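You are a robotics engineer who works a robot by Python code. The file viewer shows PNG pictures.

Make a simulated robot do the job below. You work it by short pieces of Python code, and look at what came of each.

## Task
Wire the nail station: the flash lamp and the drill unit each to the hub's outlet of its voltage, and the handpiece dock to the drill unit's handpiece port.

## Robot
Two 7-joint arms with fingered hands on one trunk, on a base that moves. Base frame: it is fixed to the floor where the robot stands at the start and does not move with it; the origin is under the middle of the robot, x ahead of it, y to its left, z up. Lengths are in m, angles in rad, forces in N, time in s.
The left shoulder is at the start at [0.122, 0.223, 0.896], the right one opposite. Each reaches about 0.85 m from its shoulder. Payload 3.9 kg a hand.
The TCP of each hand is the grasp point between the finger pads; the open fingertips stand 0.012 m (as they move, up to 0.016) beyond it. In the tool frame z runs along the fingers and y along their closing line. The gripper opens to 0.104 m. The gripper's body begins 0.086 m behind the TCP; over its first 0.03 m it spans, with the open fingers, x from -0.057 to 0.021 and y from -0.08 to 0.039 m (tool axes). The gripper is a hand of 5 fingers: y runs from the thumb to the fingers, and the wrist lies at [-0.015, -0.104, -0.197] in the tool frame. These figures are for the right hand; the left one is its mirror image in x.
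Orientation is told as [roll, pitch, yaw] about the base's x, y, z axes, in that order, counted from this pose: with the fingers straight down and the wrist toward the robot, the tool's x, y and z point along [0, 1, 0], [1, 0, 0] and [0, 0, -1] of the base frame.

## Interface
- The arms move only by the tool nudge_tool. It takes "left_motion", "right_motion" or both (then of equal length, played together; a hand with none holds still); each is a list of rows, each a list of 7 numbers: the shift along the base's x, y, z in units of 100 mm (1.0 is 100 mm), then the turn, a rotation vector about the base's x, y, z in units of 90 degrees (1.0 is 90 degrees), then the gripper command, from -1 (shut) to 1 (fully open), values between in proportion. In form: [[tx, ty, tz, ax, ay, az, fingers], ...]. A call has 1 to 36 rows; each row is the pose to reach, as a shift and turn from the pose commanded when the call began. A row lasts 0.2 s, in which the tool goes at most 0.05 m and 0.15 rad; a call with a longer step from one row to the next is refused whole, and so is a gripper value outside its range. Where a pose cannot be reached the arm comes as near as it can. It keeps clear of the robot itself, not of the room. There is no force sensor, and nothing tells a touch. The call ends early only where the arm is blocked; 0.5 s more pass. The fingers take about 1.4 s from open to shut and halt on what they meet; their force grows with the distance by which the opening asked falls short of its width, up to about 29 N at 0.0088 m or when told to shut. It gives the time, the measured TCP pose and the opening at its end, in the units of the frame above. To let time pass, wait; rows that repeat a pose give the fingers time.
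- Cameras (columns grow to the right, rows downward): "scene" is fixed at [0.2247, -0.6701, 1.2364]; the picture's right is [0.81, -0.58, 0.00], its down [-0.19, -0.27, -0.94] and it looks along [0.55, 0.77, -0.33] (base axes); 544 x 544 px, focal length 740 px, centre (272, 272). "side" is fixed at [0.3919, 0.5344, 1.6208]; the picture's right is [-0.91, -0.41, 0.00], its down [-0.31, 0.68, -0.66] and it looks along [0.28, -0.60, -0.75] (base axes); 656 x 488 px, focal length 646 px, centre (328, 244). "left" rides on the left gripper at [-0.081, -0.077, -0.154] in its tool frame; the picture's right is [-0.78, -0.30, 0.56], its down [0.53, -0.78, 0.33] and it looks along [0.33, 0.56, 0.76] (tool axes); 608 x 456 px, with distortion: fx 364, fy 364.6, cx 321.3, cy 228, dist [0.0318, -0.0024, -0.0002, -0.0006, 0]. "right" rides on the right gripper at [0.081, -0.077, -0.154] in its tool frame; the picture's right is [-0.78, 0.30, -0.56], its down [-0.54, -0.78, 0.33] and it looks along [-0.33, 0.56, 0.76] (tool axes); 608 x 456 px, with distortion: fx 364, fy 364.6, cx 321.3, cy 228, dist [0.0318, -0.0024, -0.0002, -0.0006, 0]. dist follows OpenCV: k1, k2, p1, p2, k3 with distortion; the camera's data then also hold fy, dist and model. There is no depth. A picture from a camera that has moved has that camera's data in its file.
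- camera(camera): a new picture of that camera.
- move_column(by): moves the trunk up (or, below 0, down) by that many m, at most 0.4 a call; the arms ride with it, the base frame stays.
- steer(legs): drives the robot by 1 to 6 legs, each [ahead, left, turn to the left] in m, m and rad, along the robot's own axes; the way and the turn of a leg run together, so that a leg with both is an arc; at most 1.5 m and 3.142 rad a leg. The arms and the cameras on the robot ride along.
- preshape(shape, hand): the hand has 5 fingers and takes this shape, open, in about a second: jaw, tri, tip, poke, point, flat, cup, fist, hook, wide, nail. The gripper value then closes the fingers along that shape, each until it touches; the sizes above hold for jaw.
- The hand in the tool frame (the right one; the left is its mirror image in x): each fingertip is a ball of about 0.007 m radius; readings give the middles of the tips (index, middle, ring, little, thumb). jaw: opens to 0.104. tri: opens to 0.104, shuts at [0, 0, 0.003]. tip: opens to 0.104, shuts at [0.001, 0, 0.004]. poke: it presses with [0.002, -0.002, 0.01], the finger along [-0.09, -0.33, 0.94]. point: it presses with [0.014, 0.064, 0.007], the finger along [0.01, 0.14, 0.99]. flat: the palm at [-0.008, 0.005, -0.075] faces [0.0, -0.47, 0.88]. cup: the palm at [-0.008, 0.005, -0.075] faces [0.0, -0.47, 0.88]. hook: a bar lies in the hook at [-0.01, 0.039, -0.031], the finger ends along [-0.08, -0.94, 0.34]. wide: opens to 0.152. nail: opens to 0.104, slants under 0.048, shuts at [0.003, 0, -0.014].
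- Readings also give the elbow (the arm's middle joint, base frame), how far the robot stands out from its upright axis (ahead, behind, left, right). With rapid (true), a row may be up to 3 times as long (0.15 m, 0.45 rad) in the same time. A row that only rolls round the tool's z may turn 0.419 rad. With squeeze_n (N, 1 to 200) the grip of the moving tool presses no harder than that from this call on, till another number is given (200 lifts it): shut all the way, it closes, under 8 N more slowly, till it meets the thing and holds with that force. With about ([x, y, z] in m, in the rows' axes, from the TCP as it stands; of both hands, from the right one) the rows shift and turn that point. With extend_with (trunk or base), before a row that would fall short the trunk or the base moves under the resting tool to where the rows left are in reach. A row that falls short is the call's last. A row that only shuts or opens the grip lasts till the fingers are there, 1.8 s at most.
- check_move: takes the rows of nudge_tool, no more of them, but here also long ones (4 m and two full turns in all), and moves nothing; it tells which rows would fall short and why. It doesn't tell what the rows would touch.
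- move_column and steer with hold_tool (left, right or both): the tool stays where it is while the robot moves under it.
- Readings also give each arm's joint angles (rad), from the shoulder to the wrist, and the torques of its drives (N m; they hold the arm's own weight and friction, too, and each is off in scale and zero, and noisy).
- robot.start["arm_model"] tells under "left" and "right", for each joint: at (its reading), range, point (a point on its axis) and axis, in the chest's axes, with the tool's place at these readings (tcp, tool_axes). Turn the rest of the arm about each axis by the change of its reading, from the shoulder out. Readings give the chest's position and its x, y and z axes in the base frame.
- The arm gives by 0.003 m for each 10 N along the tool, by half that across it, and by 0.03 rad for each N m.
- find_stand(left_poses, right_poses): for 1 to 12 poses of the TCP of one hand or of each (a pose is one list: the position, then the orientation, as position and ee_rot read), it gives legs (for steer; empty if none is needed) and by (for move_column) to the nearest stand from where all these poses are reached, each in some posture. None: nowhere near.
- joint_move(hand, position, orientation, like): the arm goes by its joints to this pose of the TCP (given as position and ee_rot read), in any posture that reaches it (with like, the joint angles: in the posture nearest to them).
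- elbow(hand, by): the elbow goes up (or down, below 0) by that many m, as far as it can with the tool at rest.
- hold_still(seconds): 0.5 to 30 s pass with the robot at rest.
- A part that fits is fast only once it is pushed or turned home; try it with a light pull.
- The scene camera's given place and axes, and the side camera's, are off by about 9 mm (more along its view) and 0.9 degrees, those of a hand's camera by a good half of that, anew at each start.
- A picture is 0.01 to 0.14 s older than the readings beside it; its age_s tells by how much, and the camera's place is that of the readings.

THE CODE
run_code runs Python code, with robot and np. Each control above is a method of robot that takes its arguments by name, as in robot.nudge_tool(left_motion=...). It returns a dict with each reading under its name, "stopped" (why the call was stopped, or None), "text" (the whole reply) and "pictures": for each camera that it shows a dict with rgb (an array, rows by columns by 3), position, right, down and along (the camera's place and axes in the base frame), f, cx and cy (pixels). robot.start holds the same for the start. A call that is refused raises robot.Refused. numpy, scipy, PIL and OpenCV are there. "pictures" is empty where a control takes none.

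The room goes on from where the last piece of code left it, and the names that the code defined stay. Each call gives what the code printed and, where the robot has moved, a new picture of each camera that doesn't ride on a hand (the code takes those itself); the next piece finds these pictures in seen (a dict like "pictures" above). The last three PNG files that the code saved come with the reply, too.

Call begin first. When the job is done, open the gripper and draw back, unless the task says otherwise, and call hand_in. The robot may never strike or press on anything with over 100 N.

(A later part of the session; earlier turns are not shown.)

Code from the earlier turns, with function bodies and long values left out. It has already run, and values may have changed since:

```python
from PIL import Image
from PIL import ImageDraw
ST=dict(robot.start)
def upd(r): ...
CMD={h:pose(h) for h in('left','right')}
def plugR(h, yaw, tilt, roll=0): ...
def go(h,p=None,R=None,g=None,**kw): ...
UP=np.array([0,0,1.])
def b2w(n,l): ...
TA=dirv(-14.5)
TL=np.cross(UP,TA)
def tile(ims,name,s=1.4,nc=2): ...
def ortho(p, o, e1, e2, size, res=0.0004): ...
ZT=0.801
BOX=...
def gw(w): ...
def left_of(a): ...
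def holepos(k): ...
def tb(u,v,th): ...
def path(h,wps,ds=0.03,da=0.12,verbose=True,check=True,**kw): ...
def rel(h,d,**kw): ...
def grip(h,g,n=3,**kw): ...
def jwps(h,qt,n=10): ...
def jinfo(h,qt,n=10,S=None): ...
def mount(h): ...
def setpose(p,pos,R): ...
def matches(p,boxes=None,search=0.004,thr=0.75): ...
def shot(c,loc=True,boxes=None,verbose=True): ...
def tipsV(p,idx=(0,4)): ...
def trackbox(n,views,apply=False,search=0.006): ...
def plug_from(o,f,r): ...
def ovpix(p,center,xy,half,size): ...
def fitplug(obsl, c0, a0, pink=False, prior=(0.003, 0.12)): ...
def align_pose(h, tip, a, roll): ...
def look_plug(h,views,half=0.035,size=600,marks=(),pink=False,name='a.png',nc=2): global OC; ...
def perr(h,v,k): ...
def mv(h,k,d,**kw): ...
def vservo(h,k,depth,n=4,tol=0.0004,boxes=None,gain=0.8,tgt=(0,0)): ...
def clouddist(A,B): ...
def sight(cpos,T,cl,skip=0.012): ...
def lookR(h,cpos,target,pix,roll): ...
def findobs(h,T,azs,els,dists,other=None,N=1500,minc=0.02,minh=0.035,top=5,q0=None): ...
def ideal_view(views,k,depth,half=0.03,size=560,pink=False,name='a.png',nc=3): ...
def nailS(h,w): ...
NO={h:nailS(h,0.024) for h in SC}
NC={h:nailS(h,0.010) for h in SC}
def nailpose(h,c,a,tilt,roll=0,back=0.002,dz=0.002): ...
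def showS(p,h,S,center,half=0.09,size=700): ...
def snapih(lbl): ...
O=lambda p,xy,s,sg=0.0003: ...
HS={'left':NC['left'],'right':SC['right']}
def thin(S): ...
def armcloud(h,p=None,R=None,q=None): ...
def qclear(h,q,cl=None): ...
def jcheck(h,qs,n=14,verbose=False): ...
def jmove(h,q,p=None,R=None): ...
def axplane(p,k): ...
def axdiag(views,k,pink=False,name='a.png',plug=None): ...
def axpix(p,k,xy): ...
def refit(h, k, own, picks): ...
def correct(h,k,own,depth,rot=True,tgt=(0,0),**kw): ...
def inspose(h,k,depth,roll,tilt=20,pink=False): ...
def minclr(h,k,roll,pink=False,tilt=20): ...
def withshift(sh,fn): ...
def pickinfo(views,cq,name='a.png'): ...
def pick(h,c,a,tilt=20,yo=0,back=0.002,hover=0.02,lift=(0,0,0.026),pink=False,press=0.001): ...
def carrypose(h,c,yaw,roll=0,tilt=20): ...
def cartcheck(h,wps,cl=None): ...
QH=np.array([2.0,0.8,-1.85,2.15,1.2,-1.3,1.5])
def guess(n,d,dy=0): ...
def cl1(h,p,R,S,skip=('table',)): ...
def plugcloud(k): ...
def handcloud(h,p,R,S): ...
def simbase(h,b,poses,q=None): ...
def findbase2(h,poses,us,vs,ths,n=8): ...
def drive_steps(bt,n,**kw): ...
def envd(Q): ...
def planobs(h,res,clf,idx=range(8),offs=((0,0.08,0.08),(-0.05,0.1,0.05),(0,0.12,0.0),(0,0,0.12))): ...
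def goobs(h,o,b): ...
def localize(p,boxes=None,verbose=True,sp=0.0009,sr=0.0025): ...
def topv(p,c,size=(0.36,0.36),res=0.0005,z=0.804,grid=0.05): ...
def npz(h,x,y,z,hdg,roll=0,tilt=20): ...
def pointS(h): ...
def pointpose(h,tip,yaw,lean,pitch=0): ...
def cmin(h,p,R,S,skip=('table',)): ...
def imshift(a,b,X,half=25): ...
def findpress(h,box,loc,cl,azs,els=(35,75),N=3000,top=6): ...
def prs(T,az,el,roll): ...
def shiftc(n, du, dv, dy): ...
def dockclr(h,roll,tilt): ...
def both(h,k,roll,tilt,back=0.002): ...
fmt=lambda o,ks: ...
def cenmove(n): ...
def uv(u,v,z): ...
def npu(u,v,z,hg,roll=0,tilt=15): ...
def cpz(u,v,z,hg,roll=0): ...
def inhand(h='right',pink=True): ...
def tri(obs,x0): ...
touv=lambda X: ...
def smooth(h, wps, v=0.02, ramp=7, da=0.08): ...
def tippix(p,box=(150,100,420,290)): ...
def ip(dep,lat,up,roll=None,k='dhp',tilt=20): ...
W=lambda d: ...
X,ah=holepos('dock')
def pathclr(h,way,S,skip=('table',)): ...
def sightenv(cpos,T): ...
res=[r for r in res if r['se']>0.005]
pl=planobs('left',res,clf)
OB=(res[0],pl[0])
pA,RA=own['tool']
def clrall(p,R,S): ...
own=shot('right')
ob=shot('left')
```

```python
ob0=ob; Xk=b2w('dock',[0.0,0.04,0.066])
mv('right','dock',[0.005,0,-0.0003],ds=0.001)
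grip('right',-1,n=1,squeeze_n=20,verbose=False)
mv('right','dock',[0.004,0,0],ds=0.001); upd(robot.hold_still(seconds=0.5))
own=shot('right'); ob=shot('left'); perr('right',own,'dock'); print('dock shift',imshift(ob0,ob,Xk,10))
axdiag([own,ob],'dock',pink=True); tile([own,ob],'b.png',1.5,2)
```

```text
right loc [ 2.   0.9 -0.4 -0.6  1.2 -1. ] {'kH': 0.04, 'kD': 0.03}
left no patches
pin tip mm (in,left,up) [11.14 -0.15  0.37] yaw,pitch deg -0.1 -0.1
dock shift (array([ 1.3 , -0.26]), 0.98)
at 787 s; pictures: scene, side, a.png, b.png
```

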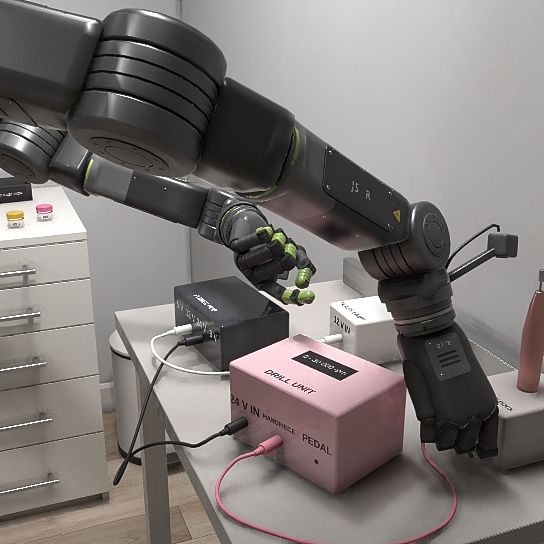

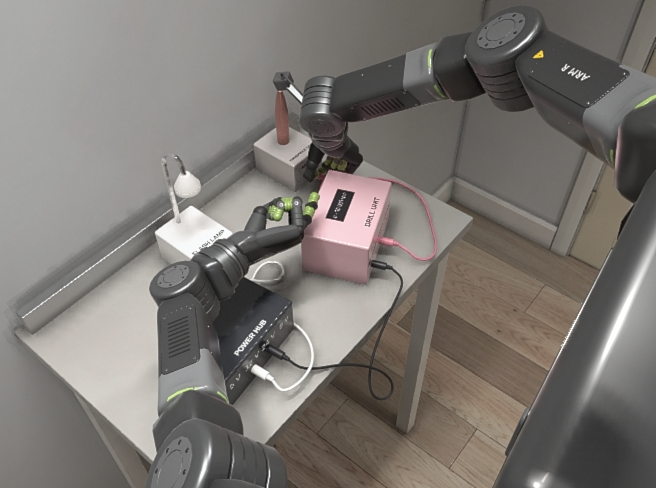

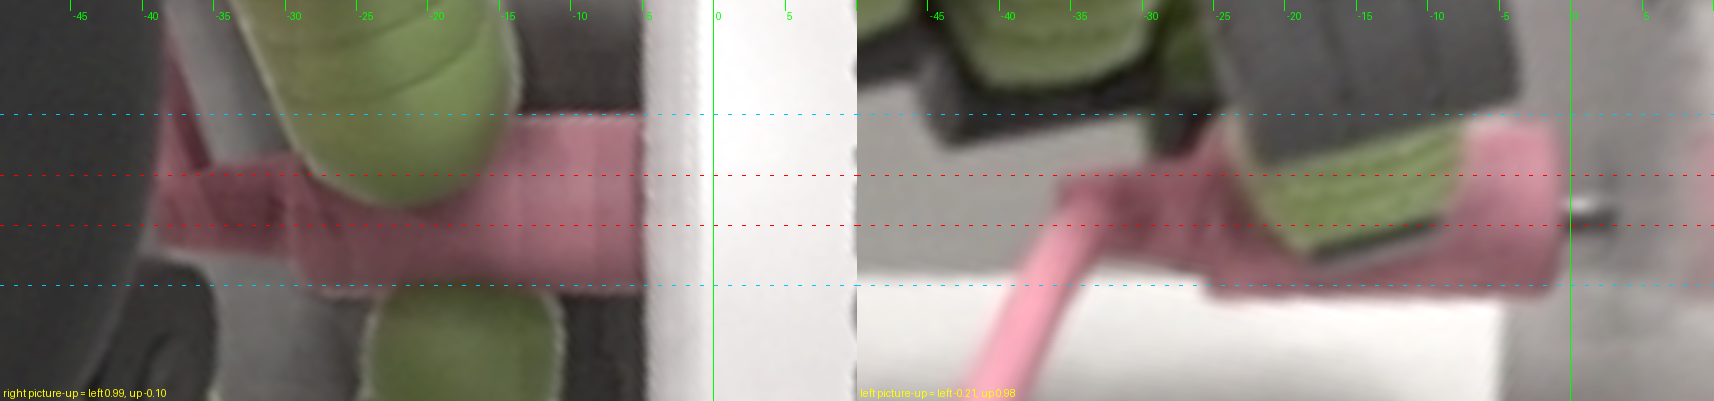

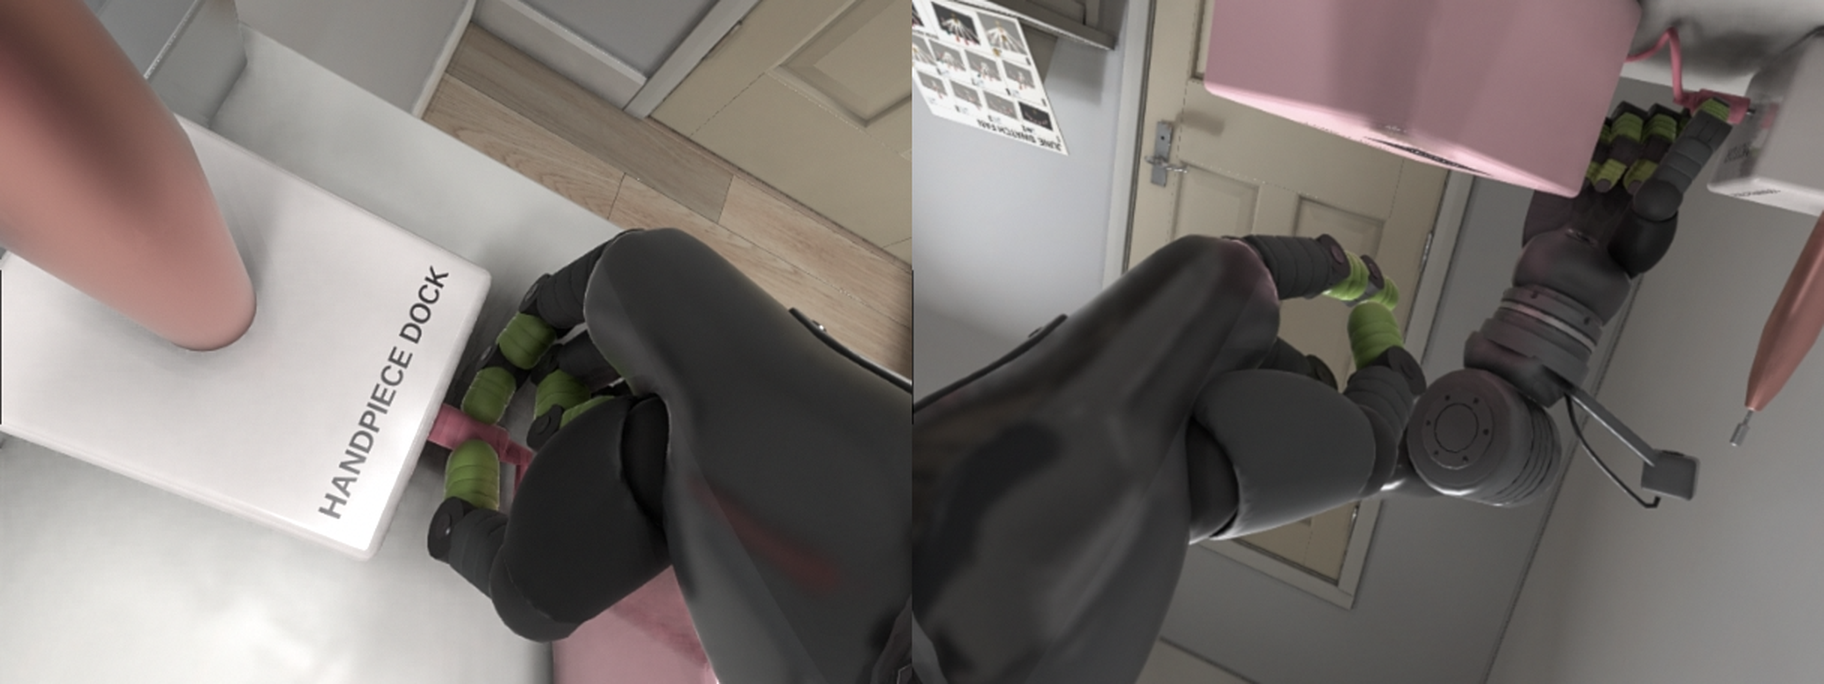

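```python
sc0=shot('scene'); Xh=b2w('dock',[0.06,0,0.13]); tqR=np.array(ST['right_joint torques'])
mv('right','dock',[0.005,0,0],ds=0.001); upd(robot.hold_still(seconds=0.5))
own=shot('right'); ob=shot('left'); sc=shot('scene'); perr('right',own,'dock'); print('dock shift',imshift(ob0,ob,Xk,10),np.round(ST['right_joint torques']-tqR,2))
axdiag([own,ob],'dock',pink=True); tile([own,ob],'b.png',1.5,2)
```

```text
right loc [ 5.3  1.9 -0.2 -1.6  2.1  0.6] {'kH': 0.02, 'kD': 0.04}
left no patches
pin tip mm (in,left,up) [12.21  0.02  0.36] yaw,pitch deg -0.2 -0.1
dock shift (array([5.35, 1.03]), 0.98) [-0.05  0.15 -0.02  0.41  0.03  0.14 -0.01]
at 788 s; pictures: scene, side, a.png, b.png
```

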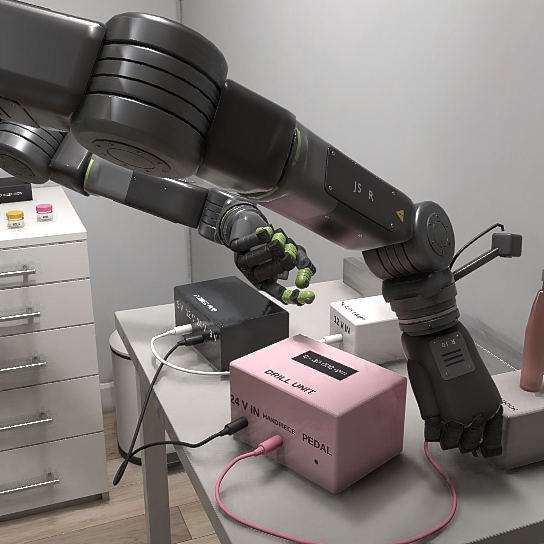

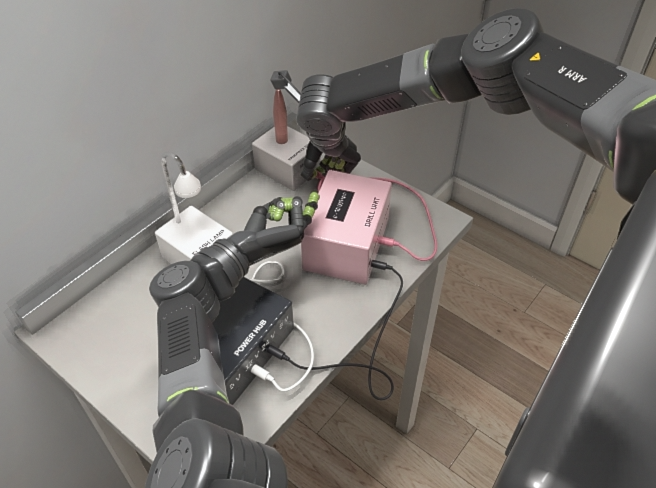

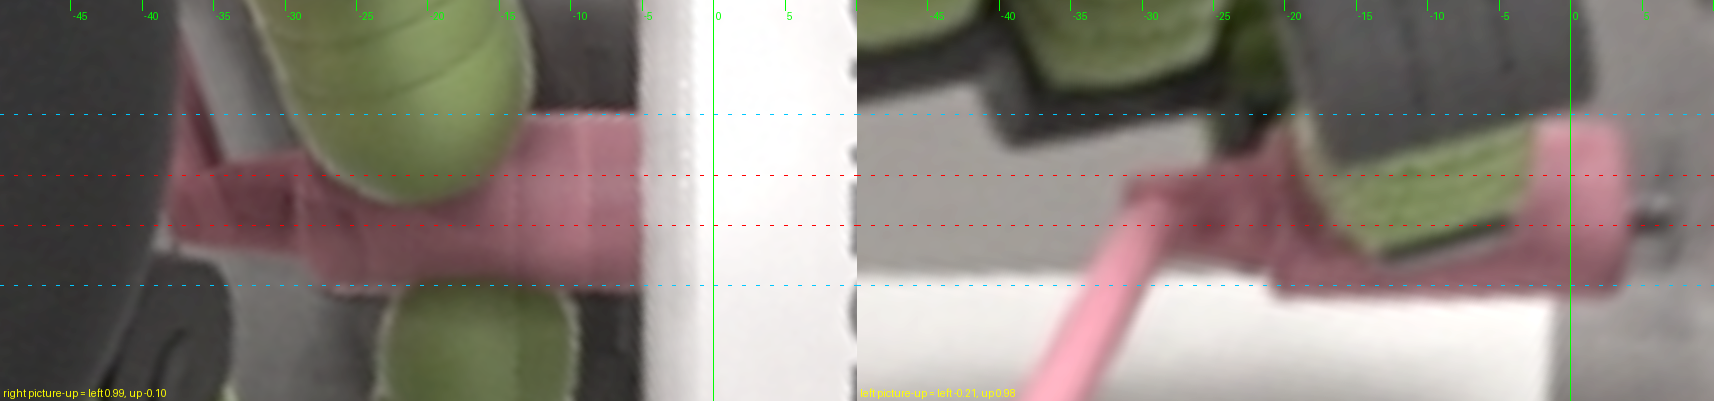

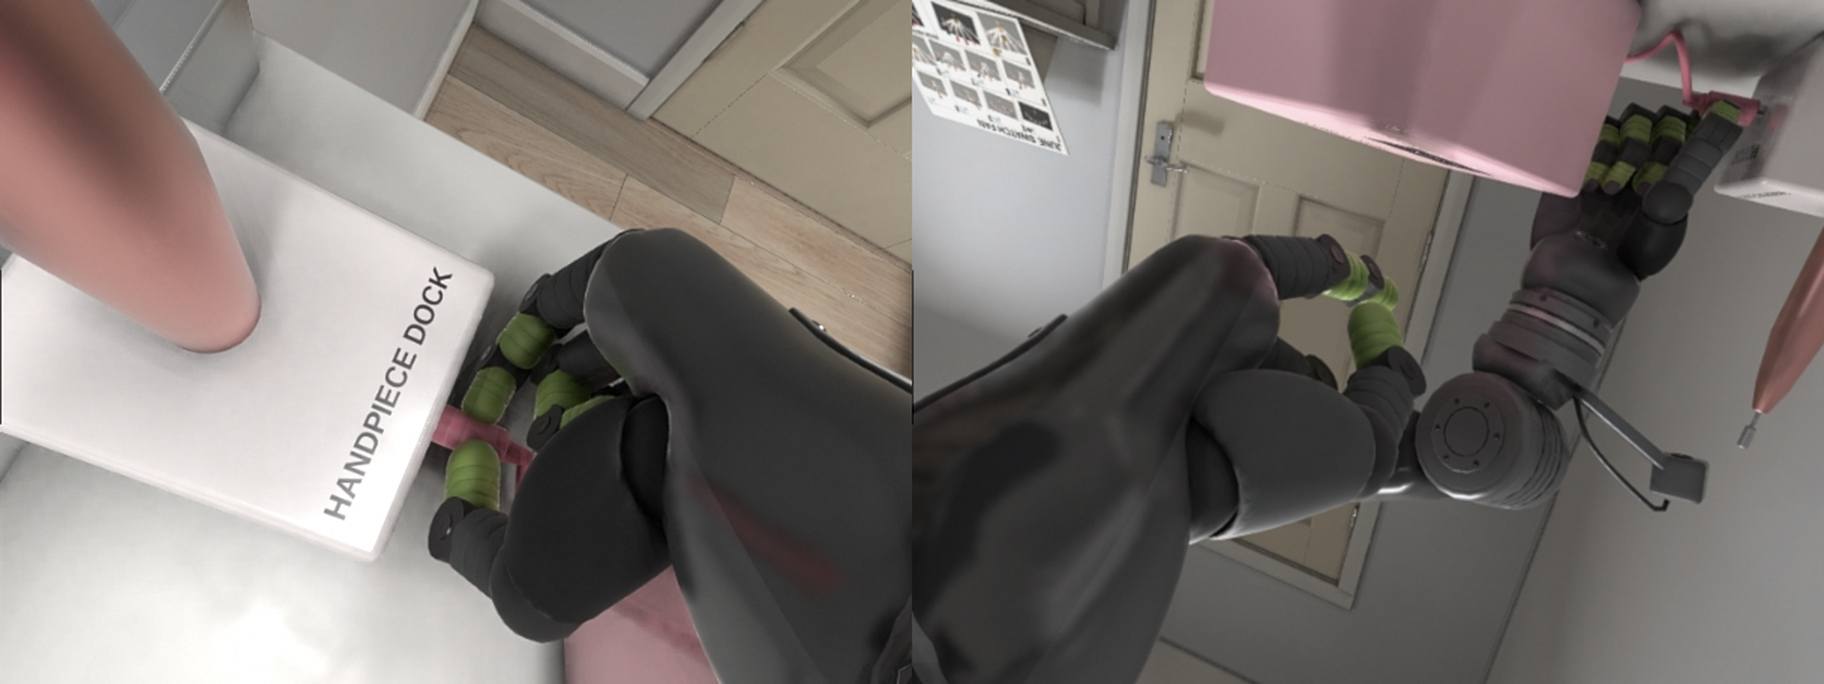

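```python
guess('dock',0.0048*ah); sd=shot('side'); sc=shot('scene'); trackbox('dock',[sd,sc],apply=False); own=shot('right')
def tview(p,u,v,z,size=(0.2,0.14),res=0.00025):
    o=uv(u,v,z); a=ortho(p,o,-TL,-TA,size,res); hi=np.percentile(a,99.5); im=Image.fromarray((255*np.clip(a/hi,0,1)).astype(np.uint8)); d=ImageDraw.Draw(im); W,H=im.size
    for uu in np.arange(np.ceil((u-size[1]/2)*100)/100,u+size[1]/2,0.01):
        y=H/2-(uu-u)/res; d.line([(0,y),(12,y)],fill=(255,0,0)); d.line([(W-12,y),(W,y)],fill=(255,0,0)); d.text((14,y-5),'%.2f'%uu,fill=(255,0,0))
        for x in range(60,W,40): d.point((x,y),fill=(255,0,0))
    d.text((W/2,2),'%s z=%.3f'%(p['name'],z),fill=(255,255,0))
    return im
tile([tview(own,0.35,0.08,ZT),tview(own,0.35,0.08,0.868),tview(sd,0.35,0.15,ZT),tview(sd,0.35,0.12,0.868)],'a.png',1,2)
```

```text
dock too few patches
right loc [ 1.1  0.1 -0.9 -0.3  1.1  0.9] {'kH': 0.04, 'kD': 0.05}
at 788 s; pictures: a.png
```

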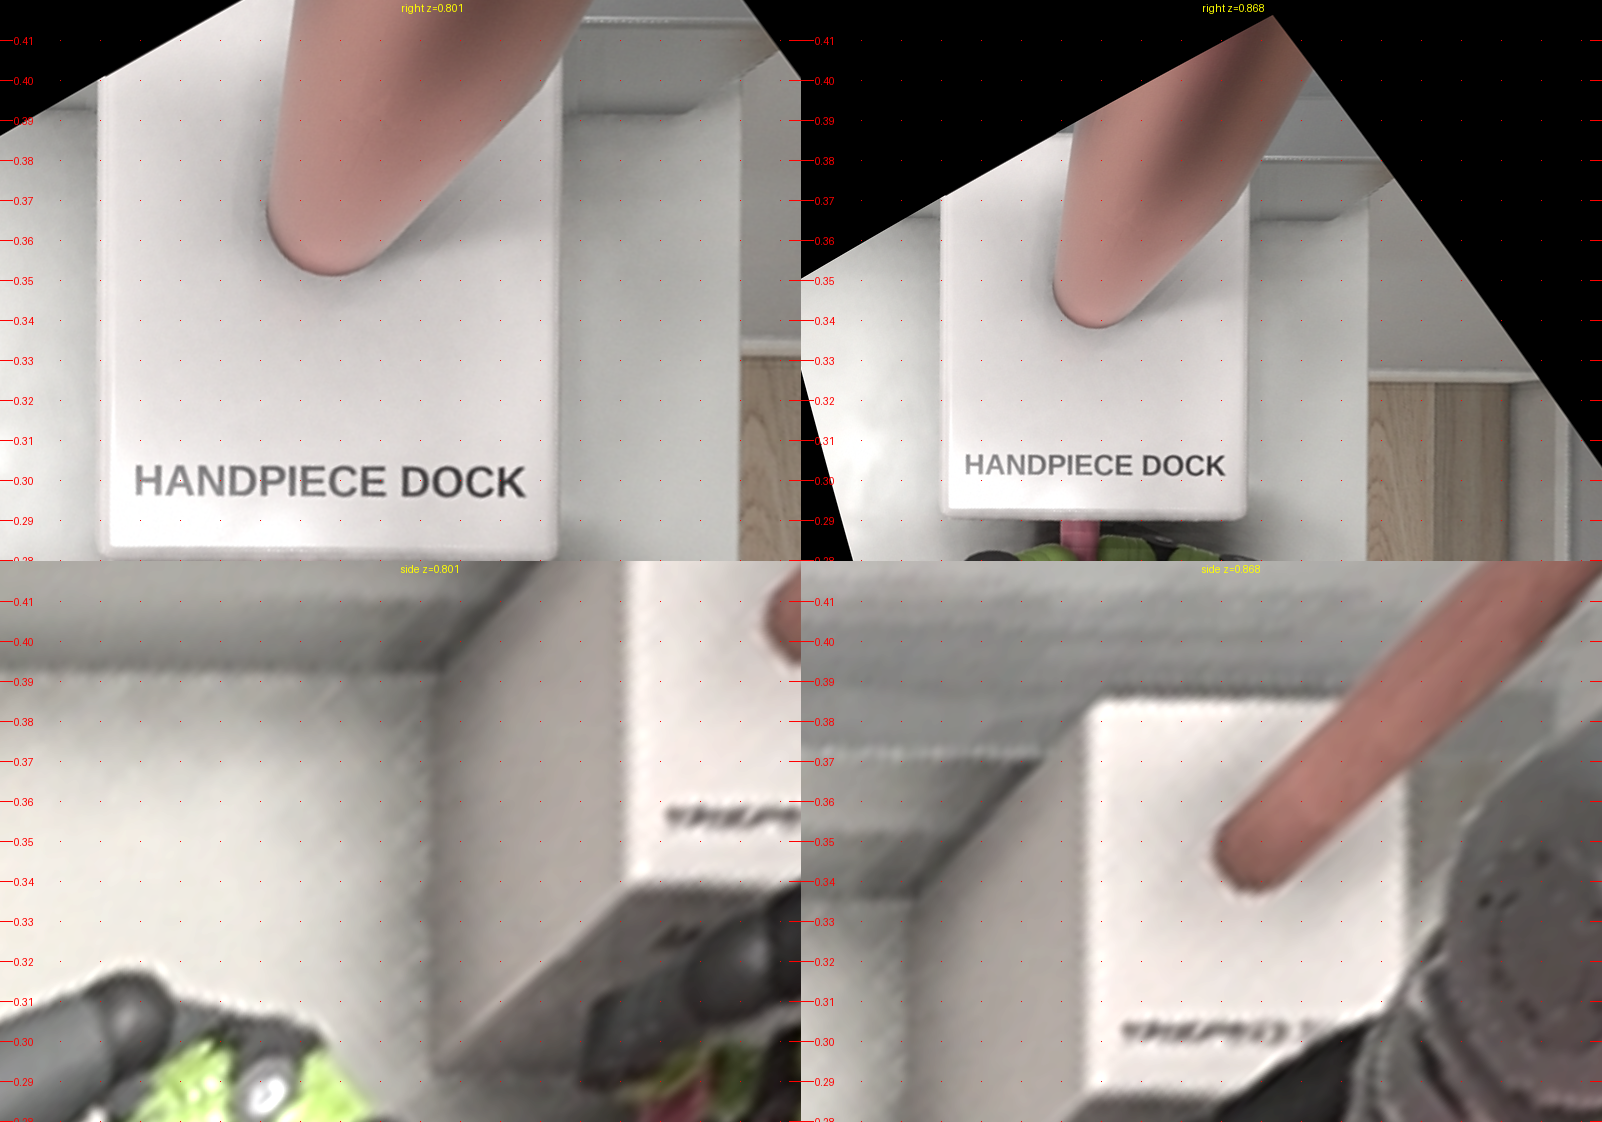

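```python
mv('right','dock',[0.0075,0,0],ds=0.001); upd(robot.hold_still(seconds=0.5))
ob=shot('left',verbose=False); s_=imshift(ob0,ob,Xk,10); print('dock shift',s_,np.round(ST['right_joint torques']-tqR,2))
guess('dock',(s_[0][0]-5.35)/1000*ah)
own=shot('right'); ob=shot('left'); perr('right',own,'dock')
axdiag([own,ob],'dock',pink=True); tile([own,ob],'b.png',1.5,2)
```

```text
dock shift (array([9.16, 1.5 ]), 0.98) [ 0.75  0.66 -0.07 -0.28 -0.15  0.54  0.09]
right loc [ 0.5  0.3 -0.7 -0.2  0.4  0. ] {'kH': 0.02, 'kD': 0.03}
left no patches
pin tip mm (in,left,up) [16.12  0.2   0.26] yaw,pitch deg -0.2 -0.1
at 791 s; pictures: scene, side, a.png, b.png
```

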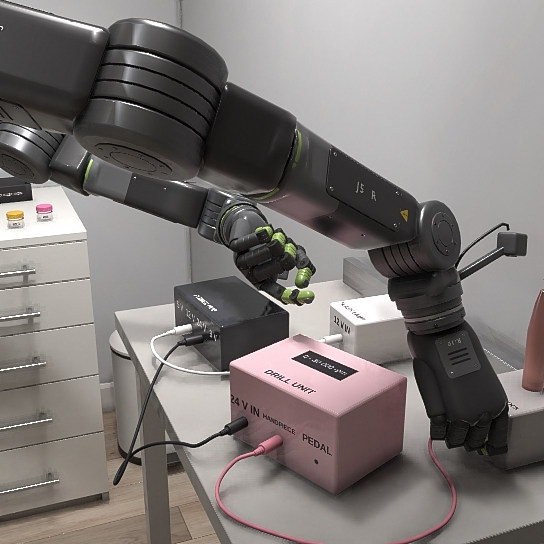

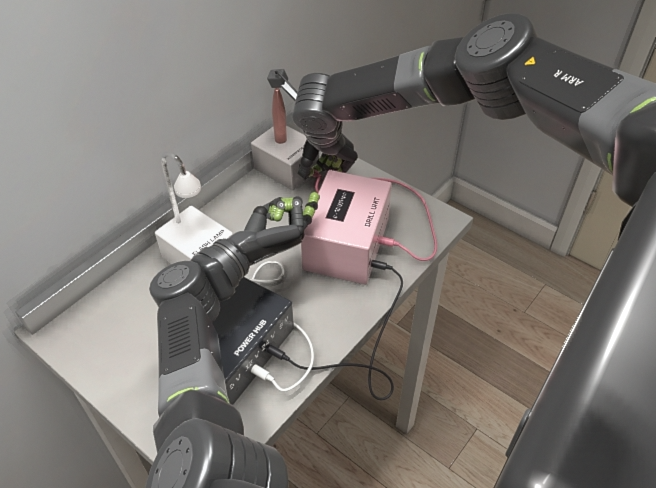

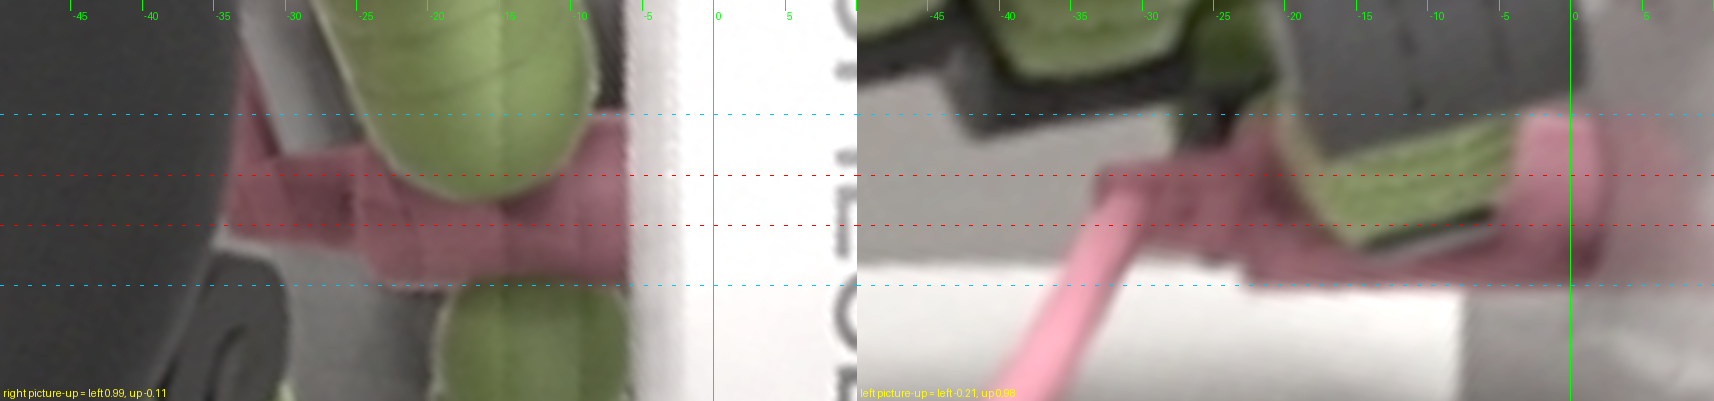

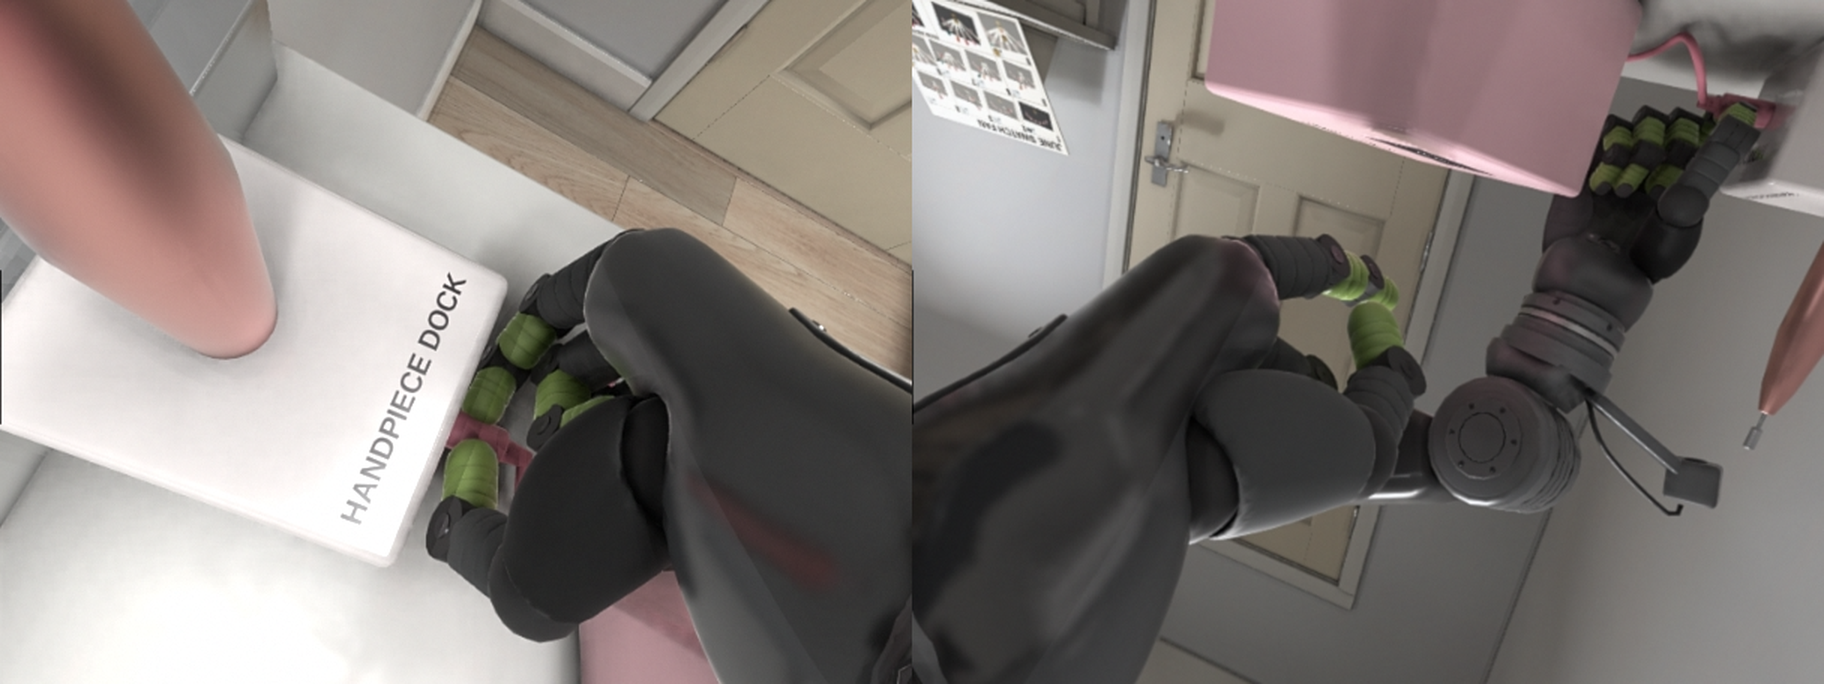

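```python
mv('right','dock',[0.0015,0,0],ds=0.001); upd(robot.hold_still(seconds=0.5))
own=shot('right'); ob=shot('left'); perr('right',own,'dock'); print('dock shift',imshift(ob0,ob,Xk,10),np.round(ST['right_joint torques']-tqR,2))
mv('right','dock',[-0.006,0,0],ds=0.001); upd(robot.hold_still(seconds=0.5))
own2=shot('right'); ob2=shot('left'); perr('right',own2,'dock'); print('dock shift',imshift(ob0,ob2,Xk,10),np.round(ST['right_joint torques']-tqR,2))
axdiag([own,ob,own2,ob2],'dock',pink=True)
```

```text
right loc [ 0.4  0.3 -0.8 -0.2  0.4 -0.1] {'kH': 0.03, 'kD': 0.03}
left no patches
pin tip mm (in,left,up) [16.51  0.22  0.22] yaw,pitch deg -0.2 -0.1
dock shift (array([9.15, 1.55]), 0.98) [ 1.41  0.37 -0.1  -0.76 -0.3   0.85  0.11]
right loc [ 0.1  0.6 -0.7 -0.6  0.  -0.2] {'kH': 0.02, 'kD': 0.02}
left no patches
pin tip mm (in,left,up) [15.3   0.46  0.42] yaw,pitch deg -0.1 0.1
dock shift (array([8.08, 2.08]), 0.98) [-2.36  1.55 -1.28  0.86  0.6  -1.35 -0.2 ]
at 794 s; pictures: scene, side, a.png
```

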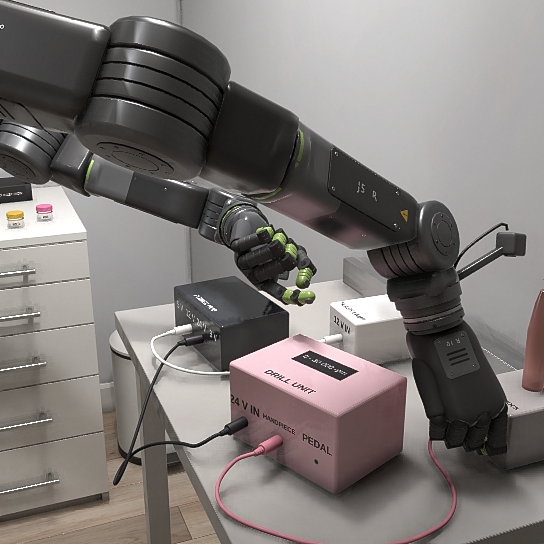

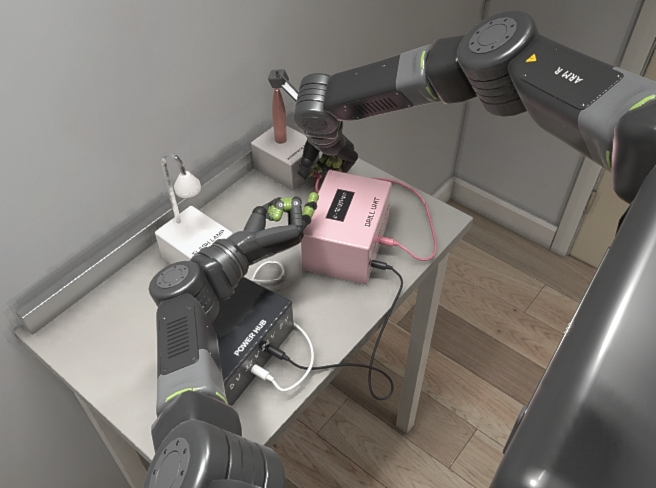

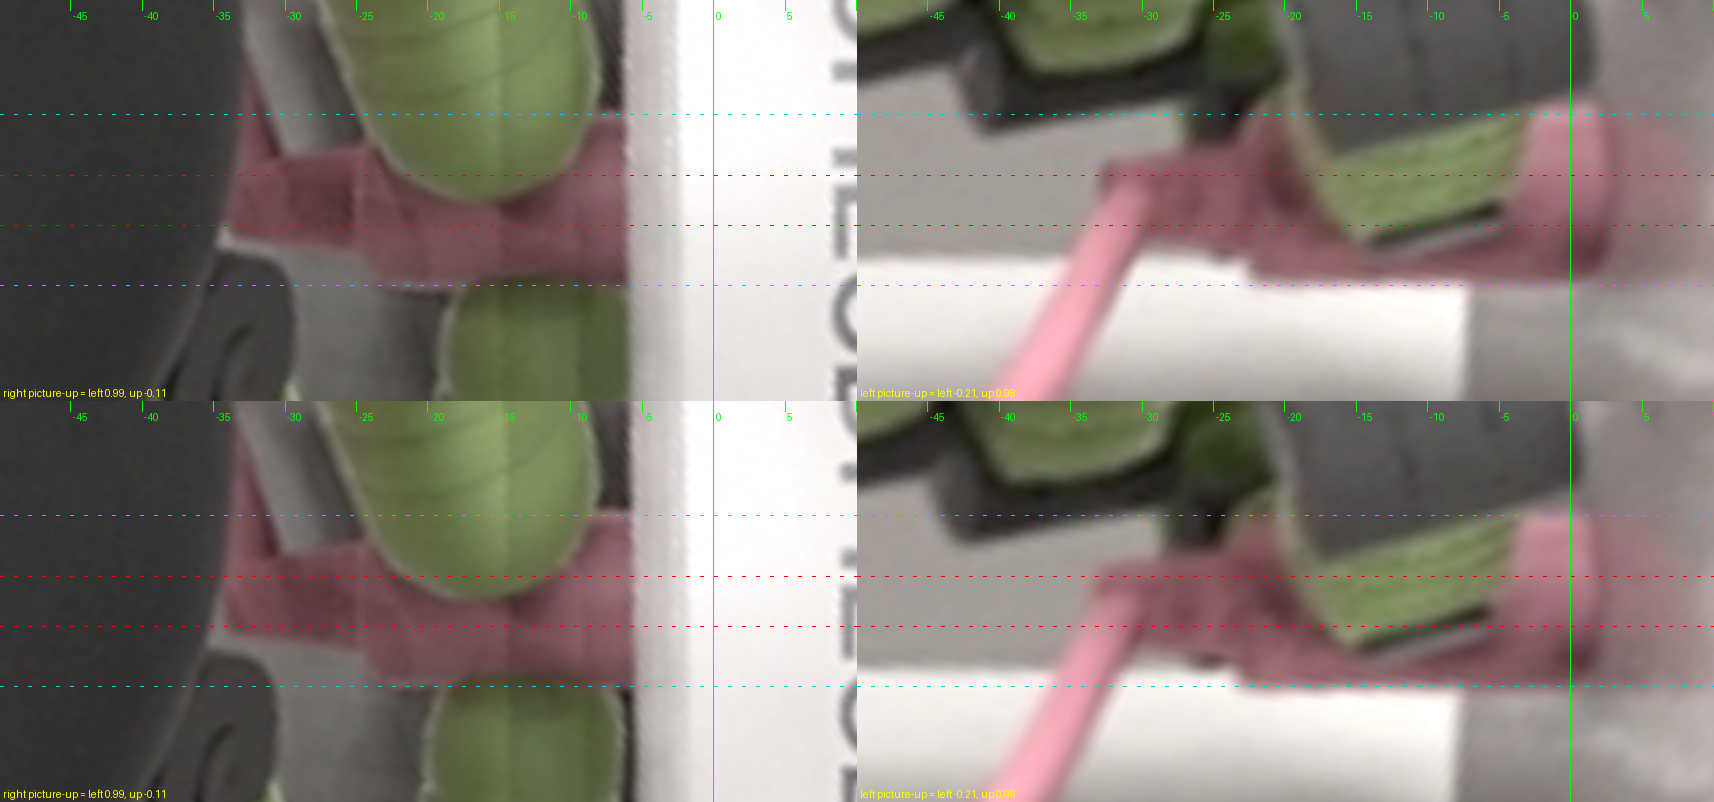

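```python
mv('right','dock',[0.003,0,0],ds=0.001)
grip('right',gw(0.02),n=2,verbose=False); HS['right']=NO['right']
X,ah=holepos('dock'); l=left_of(ah)
own=shot('right'); pA,RA=own['tool']
ds_=([-0.004,0.001,0.001],[-0.006,0.001,0.012],[-0.010,0,0.035],[-0.02,0,0.07],[-0.06,0,0.10])
for d in ds_: print(d,clrall(pA+d[0]*ah+d[1]*l+d[2]*UP,RA,NO['right']))
pc=CMD['right'][0].copy(); W=lambda d:(pc+d[0]*ah+d[1]*l+d[2]*UP,None,None)
path('right',[W(d) for d in ds_[:2]],ds=0.004,verbose=False)
path('right',[W(d) for d in ds_[2:]],ds=0.012); upd(robot.hold_still(seconds=0.5))
sc=shot('scene'); sd=shot('side'); trackbox('dock',[sc],apply=True); trackbox('drill',[sc],apply=True)
own=shot('right'); ob=shot('left'); axdiag([own,ob,sc],'dock',pink=True); tile([own,ob],'b.png',1.5,2)
```

```text
right loc [ 0.1  0.6 -1.3 -0.6  0.1  0. ] {'kH': 0.04, 'kD': 0.04}
[-0.004, 0.001, 0.001] {'drill': 22, 'dock': 5, 'table': 16, 'hp': 10}
[-0.006, 0.001, 0.012] {'drill': 24, 'dock': 7, 'table': 27, 'hp': 18}
[-0.01, 0, 0.035] {'drill': 24, 'dock': 15, 'table': 50, 'hp': 37}
[-0.02, 0, 0.07] {'drill': 35, 'dock': 34, 'table': 85, 'hp': 72}
[-0.06, 0, 0.1] {'drill': 41, 'dock': 84, 'table': 115, 'hp': 114}
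right at [ 0.728  -0.2426  0.9194] err mm [-0.1  0.1  1.3] rot [-0.    -0.004 -0.   ] w 0.02 q [ 1.56  0.96 -1.96  1.4   1.22 -1.23  2.39]
dock moved by mm,mm,deg [-2.04  0.26  0.17] n [3] rms px 0.01 from start [ 6.3 -1.9] 0.2
drill moved by mm,mm,deg [-0.03 -0.03  0.01] n [8] rms px 0.03 from start [-30.2  33.5] 0.4
right loc [ 1.   1.6  0.2 -2.   1.7 -1.2] {'kH': 0.03, 'kD': 0.01}
left loc [-1.  -0.2  0.5  0.1 -3.1 -0.9] {'kM': 0.02}
at 801 s; pictures: scene, side, a.png, b.png
```

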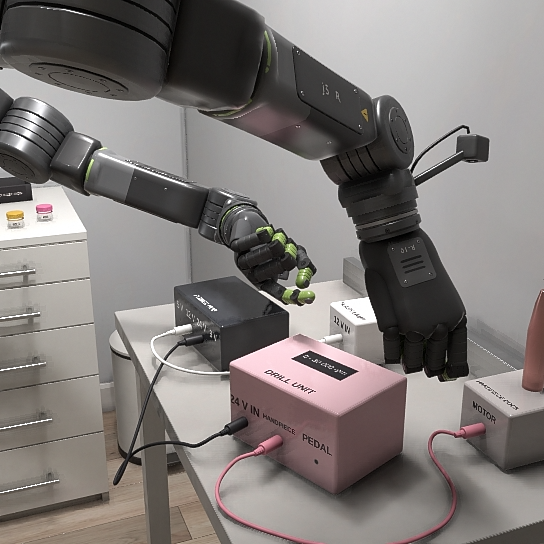

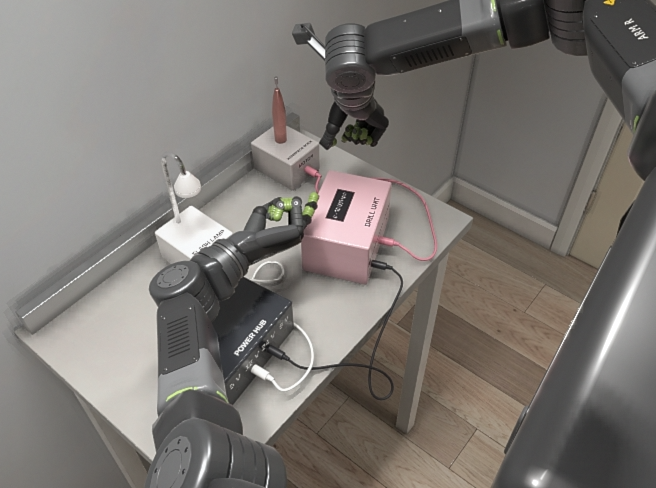

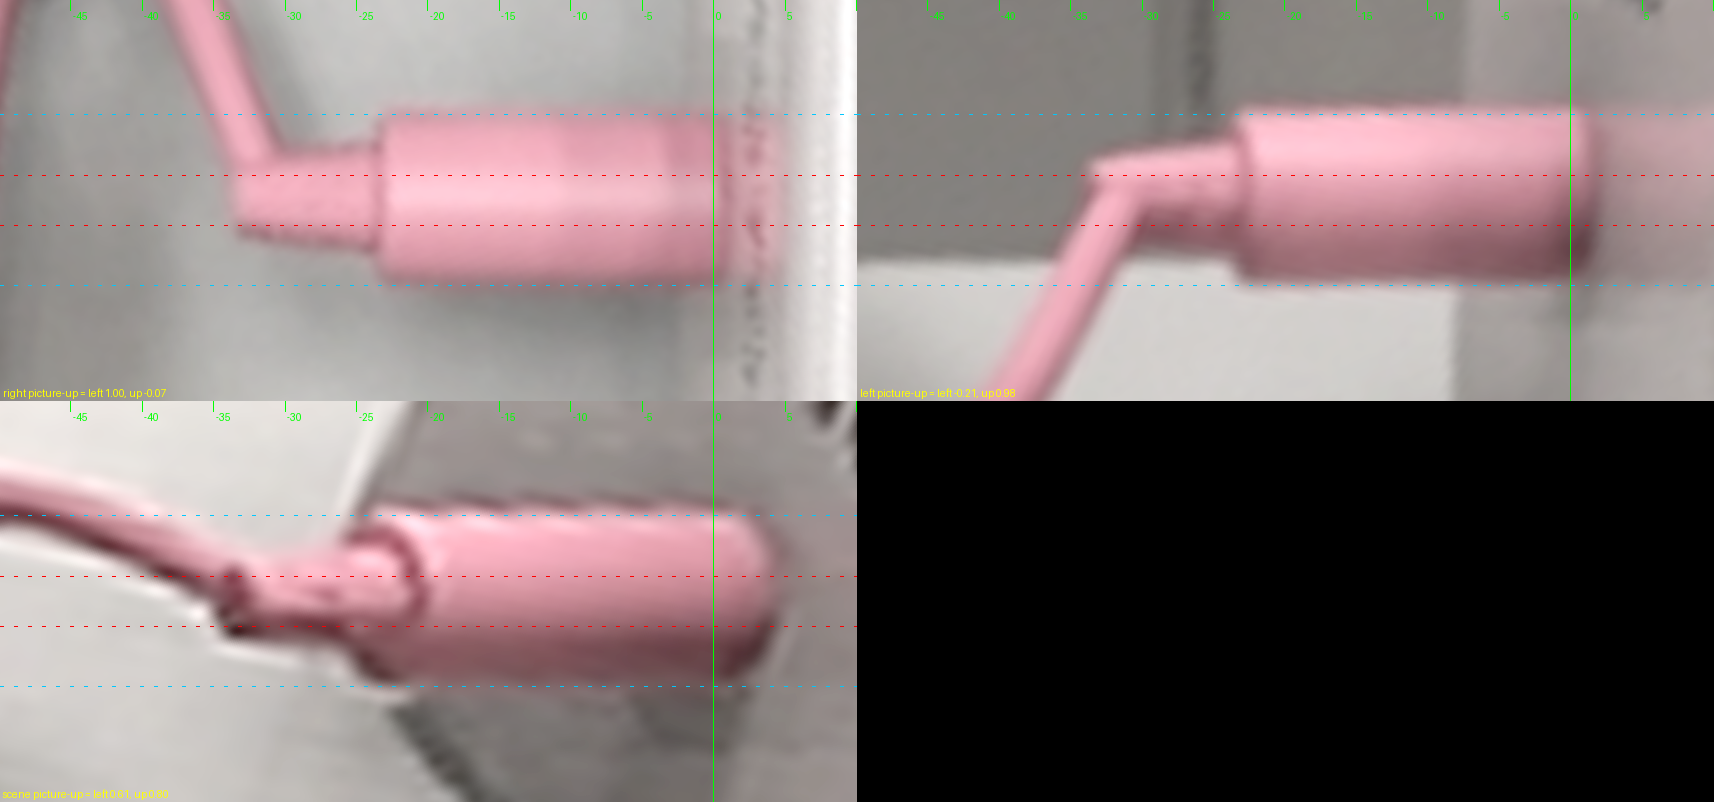

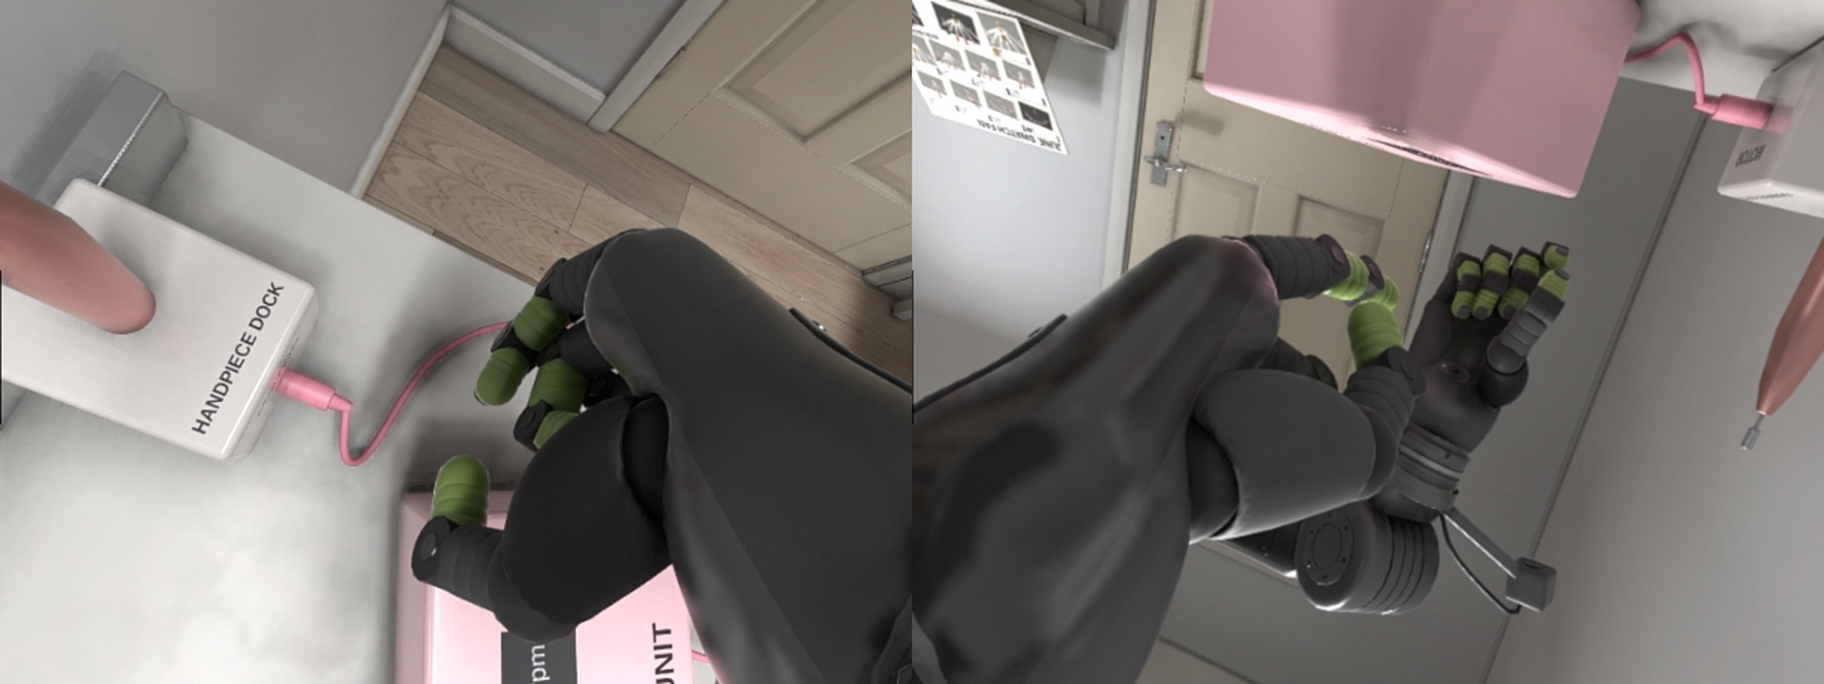

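```python
go('left',OB[0]['p']+OB[1][1],ds=0.02)
rel('right',[-0.02,0,0.07],verbose=False)
c=jcheck('left',[np.array(ST['left_joint angles']),np.array(QH)]); print(c); assert c[0]>0.04
jmove('left',QH)
b=BOX['drill']; cen=b2w('drill',[0.055,0,0]); Rw=plugR('right',b['yaw']+90,0)
ph=np.array([cen[0],cen[1],b['top']+0.09])+0.005*Rw[:,0]
c=cartcheck('right',[(ph,Rw,None)]); print(c); assert c[0][0]>0.03
path('right',[(ph,Rw,None)])
sc=shot('scene')
def tv2(p):
    im=topv(p,(0.72,-0.24),(0.22,0.22),0.0003); return im
tile([tv2(own),tv2(sc)],'a.png',1,2)
for d in ((0.013,-0.02),(0.012,-0.025),(0.016,-0.016)):
    print(d,withshift({'drill':(d[0],d[1],0)},lambda:np.round(b2w('drill',[0.11,-0.0775,0])[:2],3)))
```

```text
left at [0.7379 0.0201 1.0698] err mm [-1.4  0.6 -0. ] rot [ 0.     0.006 -0.002] w 0.0961 q [ 0.91  0.2  -1.13  1.23  2.47 -0.79  2.44]
(0.08471002158723816, 'hub')
jmove None [-0.0004  0.0003  0.0007] [ 1.95  0.81 -1.78  2.16  1.18 -1.35  1.49]
((0.0929985496493352, 'drill'), np.float64(0.0), array([ 1.83,  1.32, -2.13,  1.94,  1.22, -0.66,  0.48]))
right at [ 0.665  -0.1386  0.9853] err mm [0.6 0.2 3.1] rot [ 0.003  0.    -0.002] w 0.02 q [ 1.7   1.34 -1.98  1.94  1.22 -0.7   0.47]
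(0.013, -0.02) [ 0.737 -0.236]
(0.012, -0.025) [ 0.735 -0.241]
(0.016, -0.016) [ 0.741 -0.233]
at 811 s; pictures: scene, side, a.png
```

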